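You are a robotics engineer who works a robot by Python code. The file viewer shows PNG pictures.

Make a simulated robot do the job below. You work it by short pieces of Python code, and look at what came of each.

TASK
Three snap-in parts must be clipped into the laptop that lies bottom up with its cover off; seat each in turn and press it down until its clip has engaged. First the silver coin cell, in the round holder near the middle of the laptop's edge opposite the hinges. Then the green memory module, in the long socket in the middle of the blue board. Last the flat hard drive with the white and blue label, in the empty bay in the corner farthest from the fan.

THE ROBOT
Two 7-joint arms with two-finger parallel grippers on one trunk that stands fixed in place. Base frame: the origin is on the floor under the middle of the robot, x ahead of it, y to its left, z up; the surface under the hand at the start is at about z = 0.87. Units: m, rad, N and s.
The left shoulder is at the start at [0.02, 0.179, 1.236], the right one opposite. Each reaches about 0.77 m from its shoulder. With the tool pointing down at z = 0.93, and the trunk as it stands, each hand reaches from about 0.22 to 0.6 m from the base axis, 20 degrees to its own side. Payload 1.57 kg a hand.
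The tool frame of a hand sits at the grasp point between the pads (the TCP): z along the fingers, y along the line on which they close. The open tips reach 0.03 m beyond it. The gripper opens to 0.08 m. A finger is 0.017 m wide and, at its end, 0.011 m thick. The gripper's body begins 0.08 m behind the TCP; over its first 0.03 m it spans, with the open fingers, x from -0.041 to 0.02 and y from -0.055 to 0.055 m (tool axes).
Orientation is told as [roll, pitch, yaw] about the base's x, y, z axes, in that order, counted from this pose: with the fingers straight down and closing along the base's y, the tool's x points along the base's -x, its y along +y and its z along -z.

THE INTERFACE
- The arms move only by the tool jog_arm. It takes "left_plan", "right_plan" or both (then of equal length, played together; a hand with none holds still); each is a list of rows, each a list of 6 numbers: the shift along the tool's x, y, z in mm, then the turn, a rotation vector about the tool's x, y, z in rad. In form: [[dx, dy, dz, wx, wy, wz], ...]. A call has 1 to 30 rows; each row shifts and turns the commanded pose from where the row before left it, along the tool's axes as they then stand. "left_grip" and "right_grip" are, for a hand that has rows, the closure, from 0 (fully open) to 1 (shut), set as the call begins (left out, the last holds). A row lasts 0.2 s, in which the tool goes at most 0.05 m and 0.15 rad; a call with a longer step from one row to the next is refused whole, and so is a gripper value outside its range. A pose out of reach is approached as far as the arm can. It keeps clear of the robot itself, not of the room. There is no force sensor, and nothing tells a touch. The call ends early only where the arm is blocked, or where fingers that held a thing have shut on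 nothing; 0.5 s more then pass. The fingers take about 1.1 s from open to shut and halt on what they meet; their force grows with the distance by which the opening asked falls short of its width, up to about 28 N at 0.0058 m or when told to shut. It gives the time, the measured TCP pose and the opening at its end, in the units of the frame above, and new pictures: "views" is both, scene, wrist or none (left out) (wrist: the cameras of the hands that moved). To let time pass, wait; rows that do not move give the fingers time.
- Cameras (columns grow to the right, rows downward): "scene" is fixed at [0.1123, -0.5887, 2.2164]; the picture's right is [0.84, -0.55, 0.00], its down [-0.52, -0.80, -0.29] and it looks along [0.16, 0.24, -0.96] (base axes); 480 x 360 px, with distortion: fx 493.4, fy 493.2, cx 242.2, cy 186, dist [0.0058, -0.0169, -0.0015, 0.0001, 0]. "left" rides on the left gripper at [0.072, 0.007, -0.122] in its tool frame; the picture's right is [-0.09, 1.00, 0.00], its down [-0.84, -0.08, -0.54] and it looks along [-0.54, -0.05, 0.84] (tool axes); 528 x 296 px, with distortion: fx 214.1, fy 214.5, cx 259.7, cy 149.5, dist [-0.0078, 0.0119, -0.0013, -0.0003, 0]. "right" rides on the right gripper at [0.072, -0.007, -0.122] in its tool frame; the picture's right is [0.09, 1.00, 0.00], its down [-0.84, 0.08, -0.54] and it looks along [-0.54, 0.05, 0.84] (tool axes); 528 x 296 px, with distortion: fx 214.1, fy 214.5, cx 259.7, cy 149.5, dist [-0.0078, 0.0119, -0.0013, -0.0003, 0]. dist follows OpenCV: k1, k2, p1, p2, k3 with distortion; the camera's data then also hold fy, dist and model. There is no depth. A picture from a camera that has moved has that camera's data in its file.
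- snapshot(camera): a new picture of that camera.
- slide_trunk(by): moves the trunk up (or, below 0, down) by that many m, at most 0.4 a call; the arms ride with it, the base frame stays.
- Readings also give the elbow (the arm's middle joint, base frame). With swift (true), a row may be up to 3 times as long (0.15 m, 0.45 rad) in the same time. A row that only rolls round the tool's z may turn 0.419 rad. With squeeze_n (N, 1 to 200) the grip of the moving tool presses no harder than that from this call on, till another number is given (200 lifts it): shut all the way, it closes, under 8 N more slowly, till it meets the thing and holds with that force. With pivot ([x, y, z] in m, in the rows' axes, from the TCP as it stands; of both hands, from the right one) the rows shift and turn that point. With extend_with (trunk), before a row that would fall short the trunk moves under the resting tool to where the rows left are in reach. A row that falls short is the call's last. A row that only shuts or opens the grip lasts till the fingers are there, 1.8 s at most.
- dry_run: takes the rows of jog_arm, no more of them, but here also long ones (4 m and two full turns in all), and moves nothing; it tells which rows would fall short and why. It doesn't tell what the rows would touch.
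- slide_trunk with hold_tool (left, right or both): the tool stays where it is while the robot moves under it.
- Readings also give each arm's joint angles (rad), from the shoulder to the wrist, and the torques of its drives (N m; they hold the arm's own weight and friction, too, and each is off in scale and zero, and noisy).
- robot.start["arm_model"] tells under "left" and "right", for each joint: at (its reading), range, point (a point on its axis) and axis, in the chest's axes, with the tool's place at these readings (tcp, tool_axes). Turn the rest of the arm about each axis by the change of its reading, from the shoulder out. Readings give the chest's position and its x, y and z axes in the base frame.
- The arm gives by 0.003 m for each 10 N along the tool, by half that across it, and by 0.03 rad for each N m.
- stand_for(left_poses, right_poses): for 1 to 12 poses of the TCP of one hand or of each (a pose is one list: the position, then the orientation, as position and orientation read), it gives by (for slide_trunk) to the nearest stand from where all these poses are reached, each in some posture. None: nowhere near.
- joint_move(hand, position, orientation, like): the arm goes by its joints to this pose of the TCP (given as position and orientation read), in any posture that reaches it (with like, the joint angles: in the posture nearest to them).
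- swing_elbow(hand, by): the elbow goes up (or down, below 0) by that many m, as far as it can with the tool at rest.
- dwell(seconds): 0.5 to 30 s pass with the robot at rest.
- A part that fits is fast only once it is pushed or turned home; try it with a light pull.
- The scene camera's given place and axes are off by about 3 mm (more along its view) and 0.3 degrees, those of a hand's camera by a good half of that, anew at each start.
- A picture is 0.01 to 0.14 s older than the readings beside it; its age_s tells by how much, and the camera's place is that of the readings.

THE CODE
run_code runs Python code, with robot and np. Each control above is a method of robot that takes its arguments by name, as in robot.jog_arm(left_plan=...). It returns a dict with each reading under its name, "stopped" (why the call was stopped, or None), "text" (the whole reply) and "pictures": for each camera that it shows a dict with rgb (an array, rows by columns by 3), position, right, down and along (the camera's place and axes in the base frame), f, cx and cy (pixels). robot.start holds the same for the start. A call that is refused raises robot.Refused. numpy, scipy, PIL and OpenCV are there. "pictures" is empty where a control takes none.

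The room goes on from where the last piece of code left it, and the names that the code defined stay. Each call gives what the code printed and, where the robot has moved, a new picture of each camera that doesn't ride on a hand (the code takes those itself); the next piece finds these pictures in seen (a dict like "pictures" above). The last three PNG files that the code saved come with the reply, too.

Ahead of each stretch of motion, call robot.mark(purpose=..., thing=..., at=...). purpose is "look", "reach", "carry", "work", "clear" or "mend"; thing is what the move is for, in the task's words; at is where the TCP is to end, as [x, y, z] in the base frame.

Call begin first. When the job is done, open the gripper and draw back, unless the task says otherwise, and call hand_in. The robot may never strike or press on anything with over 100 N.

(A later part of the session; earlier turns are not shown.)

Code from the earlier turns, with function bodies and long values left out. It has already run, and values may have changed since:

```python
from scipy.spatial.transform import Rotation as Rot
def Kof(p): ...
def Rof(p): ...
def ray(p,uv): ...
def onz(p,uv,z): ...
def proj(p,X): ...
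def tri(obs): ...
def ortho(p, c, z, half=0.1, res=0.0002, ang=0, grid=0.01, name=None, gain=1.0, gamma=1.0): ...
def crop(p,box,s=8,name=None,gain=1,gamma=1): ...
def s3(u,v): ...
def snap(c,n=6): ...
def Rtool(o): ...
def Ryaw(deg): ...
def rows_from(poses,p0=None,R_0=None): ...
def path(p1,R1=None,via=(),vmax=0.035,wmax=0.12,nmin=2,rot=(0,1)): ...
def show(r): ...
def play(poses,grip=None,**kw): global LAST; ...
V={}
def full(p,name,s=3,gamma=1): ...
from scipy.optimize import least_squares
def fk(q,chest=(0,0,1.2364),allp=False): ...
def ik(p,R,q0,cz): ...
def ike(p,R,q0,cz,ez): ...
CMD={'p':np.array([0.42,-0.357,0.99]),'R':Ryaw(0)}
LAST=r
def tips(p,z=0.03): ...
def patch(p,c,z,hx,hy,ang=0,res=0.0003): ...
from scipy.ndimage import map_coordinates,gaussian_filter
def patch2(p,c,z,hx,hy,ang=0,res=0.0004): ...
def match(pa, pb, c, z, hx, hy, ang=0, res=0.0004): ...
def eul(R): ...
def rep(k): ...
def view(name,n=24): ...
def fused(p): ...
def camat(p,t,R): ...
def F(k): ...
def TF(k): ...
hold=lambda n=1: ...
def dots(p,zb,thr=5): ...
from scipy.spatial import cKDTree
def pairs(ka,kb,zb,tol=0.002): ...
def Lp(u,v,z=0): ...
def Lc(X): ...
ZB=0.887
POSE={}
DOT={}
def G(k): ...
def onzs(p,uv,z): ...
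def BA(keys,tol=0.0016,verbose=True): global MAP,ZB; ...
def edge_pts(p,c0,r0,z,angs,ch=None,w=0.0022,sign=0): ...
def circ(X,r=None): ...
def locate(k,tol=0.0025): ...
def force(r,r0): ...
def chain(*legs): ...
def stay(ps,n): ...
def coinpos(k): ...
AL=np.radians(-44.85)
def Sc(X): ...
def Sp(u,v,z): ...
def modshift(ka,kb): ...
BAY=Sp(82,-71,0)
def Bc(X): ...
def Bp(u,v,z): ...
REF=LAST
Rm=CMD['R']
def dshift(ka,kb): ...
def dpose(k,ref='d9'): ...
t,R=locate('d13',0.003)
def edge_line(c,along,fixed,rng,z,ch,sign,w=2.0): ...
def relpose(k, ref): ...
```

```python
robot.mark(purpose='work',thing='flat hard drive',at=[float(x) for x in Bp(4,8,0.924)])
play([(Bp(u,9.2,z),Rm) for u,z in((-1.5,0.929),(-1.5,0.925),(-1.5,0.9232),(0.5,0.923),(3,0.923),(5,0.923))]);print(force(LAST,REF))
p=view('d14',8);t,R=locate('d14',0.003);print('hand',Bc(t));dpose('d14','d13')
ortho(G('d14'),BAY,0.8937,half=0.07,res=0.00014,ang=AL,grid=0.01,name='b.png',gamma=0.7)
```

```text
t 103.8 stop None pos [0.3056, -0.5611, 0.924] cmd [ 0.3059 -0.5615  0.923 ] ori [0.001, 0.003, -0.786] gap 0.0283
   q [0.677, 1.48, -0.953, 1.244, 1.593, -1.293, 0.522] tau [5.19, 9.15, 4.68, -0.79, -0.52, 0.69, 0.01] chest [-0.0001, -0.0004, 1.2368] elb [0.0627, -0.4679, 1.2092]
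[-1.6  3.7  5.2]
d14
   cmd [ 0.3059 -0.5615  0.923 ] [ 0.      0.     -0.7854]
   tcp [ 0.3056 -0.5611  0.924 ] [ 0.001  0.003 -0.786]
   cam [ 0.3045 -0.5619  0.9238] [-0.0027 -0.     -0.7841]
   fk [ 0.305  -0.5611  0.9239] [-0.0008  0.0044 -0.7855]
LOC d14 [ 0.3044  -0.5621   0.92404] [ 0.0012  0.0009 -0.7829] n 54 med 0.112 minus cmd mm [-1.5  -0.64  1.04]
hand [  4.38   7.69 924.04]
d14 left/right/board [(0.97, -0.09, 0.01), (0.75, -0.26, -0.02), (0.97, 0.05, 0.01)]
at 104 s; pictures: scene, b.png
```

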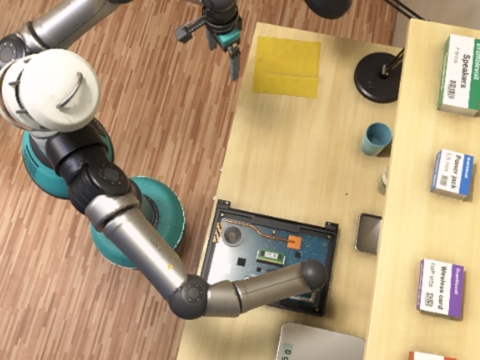

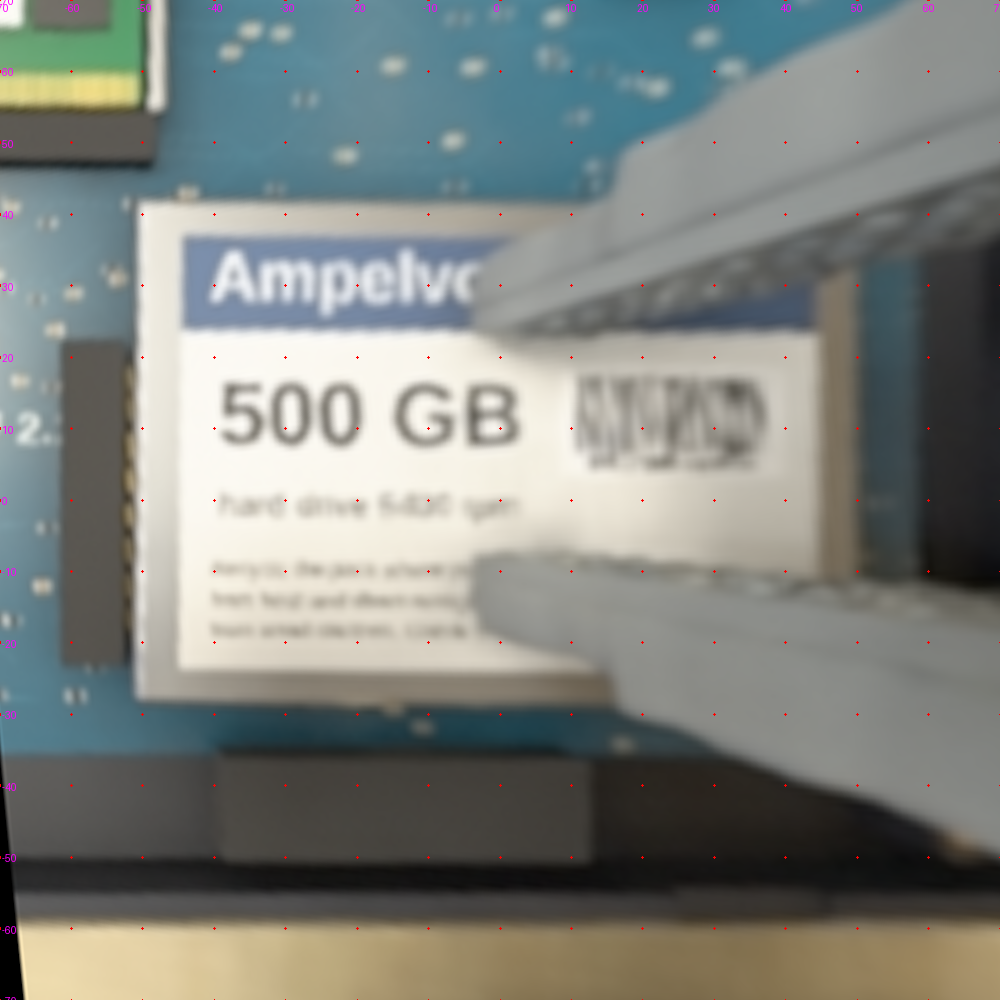

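```python
robot.mark(purpose='clear',thing='flat hard drive',at=[0.26,-0.48,1.05])
s0=CMD['p']
play([(Bp(4.6,9.2,0.932),Rm)])
play(path([0.26,-0.48,1.05],via=[[s0[0],s0[1],1.0]],vmax=0.035),grip=0.0)
p=view('e1',30);t,R=locate('e1',0.003)
coinpos('e1');modshift('m9','e1');dpose('e1','d13')
full(p,'a.png',gamma=0.8)
ortho(G('e1'),(0.27,-0.51),0.893,half=0.12,res=0.0002,ang=AL,grid=0,name='b.png',gamma=0.7)
```

```text
t 104.5 stop None pos [0.3055, -0.5618, 0.9319] cmd [ 0.3056 -0.5612  0.932 ] ori [-0.001, 0.0, -0.786] gap 0.0283
   q [0.686, 1.494, -0.944, 1.258, 1.592, -1.307, 0.529] tau [4.75, 10.55, 4.63, 0.05, -0.01, 0.06, 0.03] chest [0.0001, -0.0008, 1.2367] elb [0.066, -0.4661, 1.2114]
t 106.3 stop None pos [0.2617, -0.4807, 1.0492] cmd [ 0.26 -0.48  1.05] ori [-0.003, -0.001, -0.789] gap 0.0803
   q [0.894, 1.817, -0.965, 1.831, 1.702, -1.478, 0.845] tau [3.03, 6.65, 5.92, -0.85, 0.06, -0.08, -0.03] chest [-0.0002, 0.0006, 1.2356] elb [-0.0063, -0.4662, 1.279]
e1
   cmd [ 0.26 -0.48  1.05] [ 0.      0.     -0.7854]
   tcp [ 0.2617 -0.4807  1.0492] [-0.003 -0.001 -0.789]
   cam [ 0.2615 -0.4808  1.05  ] [-0.0027 -0.0024 -0.788 ]
   fk [ 0.2615 -0.481   1.0481] [-0.0022 -0.0022 -0.7886]
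LOC e1 [ 0.26132 -0.48105  1.04788] [-0.0085 -0.0066 -0.7871] n 92 med 0.099 minus cmd mm [ 1.32 -1.05 -2.12]
e1 rel h13 (np.float64(0.2846294014693709), array([-0.74683594, -0.33670167])) [ 195.89834511 -474.69292335   10.04897259]
left 0.976 [-0.37  0.24]
right 0.981 [-0.14  0.28]
board 0.854 [-0.12  0.32]
e1 left/right/board [(0.82, 0.21, -0.03), (0.7, 0.17, -0.43), (0.65, 0.36, -0.17)]
at 106 s; pictures: scene, a.png, b.png
```

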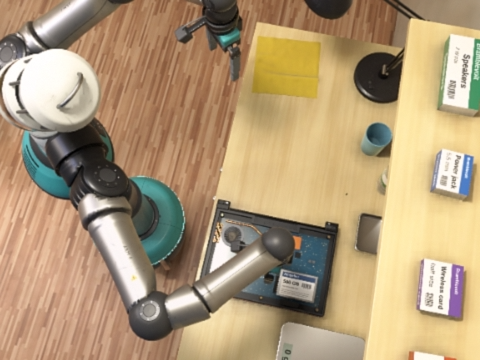

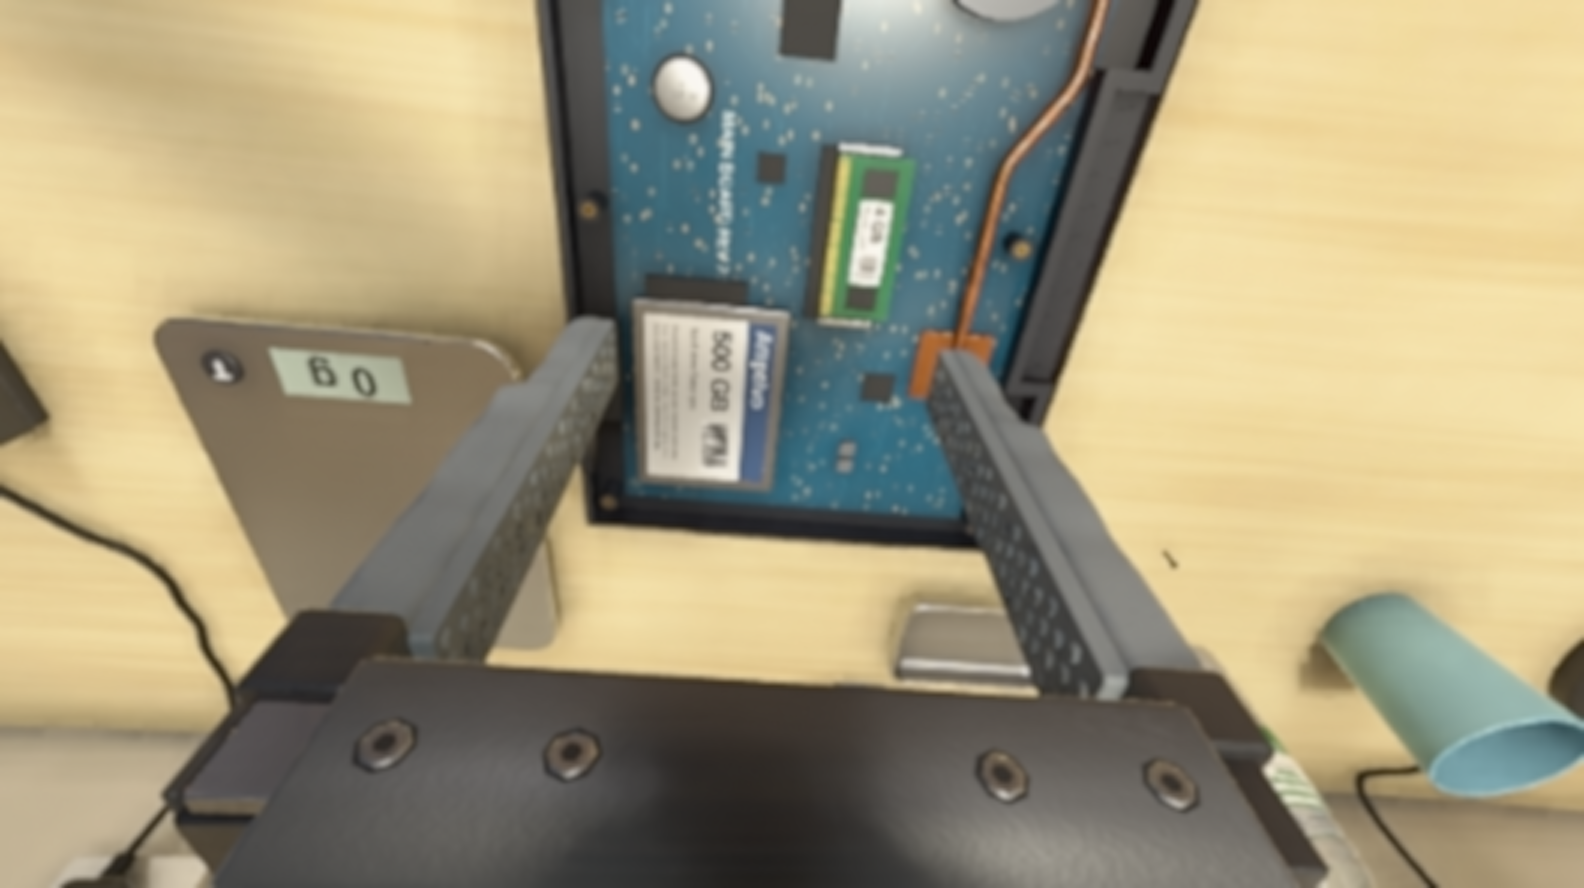

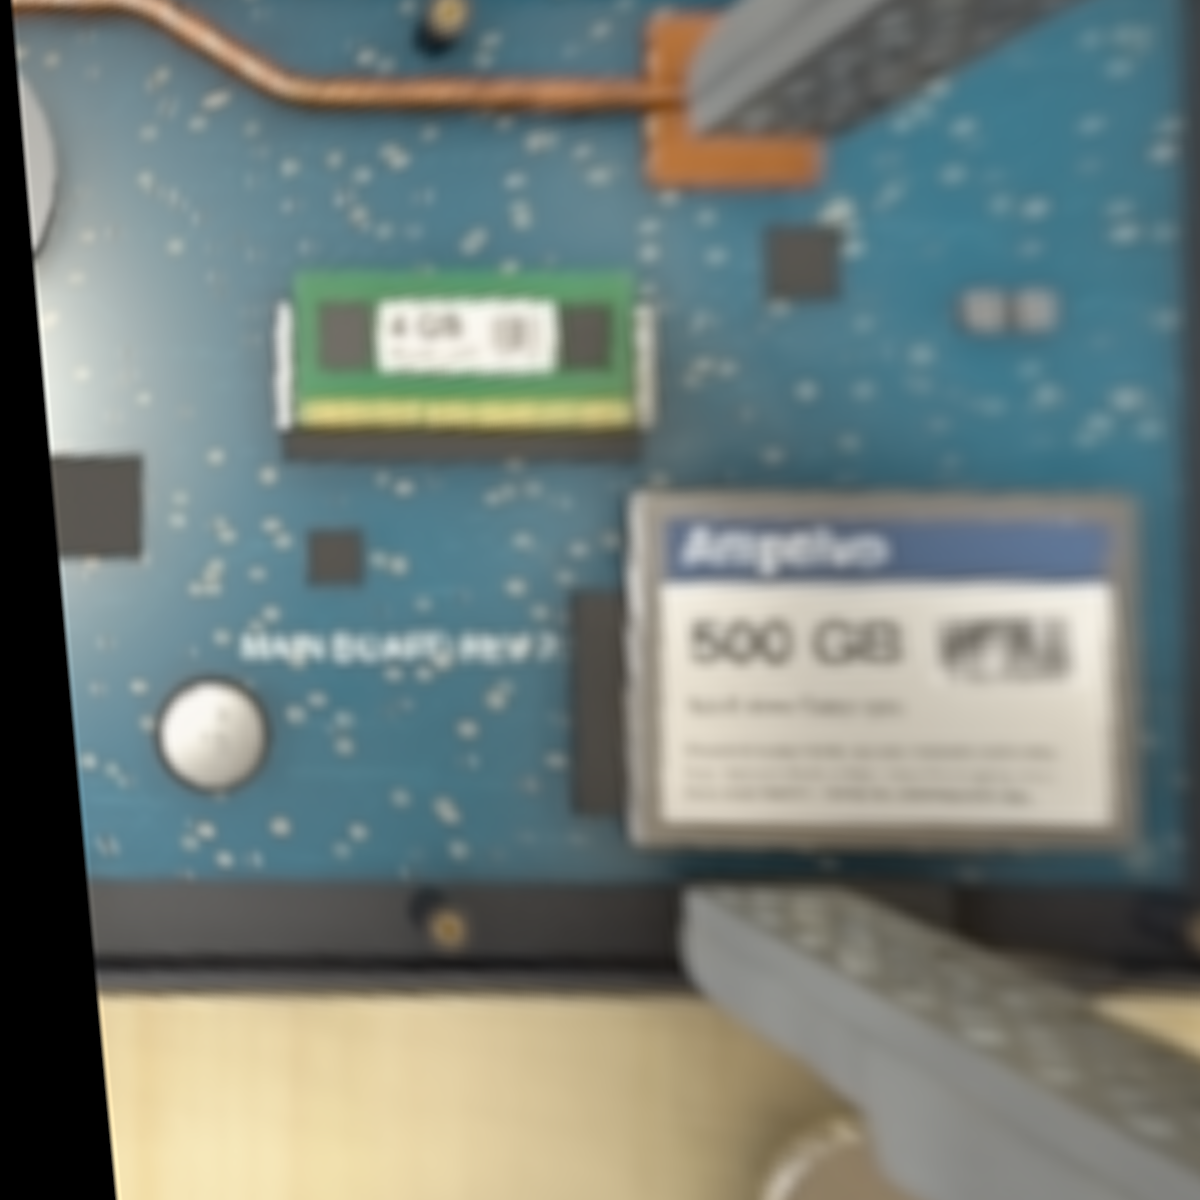

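Request:
hand_in()

```text
Handed in.
```

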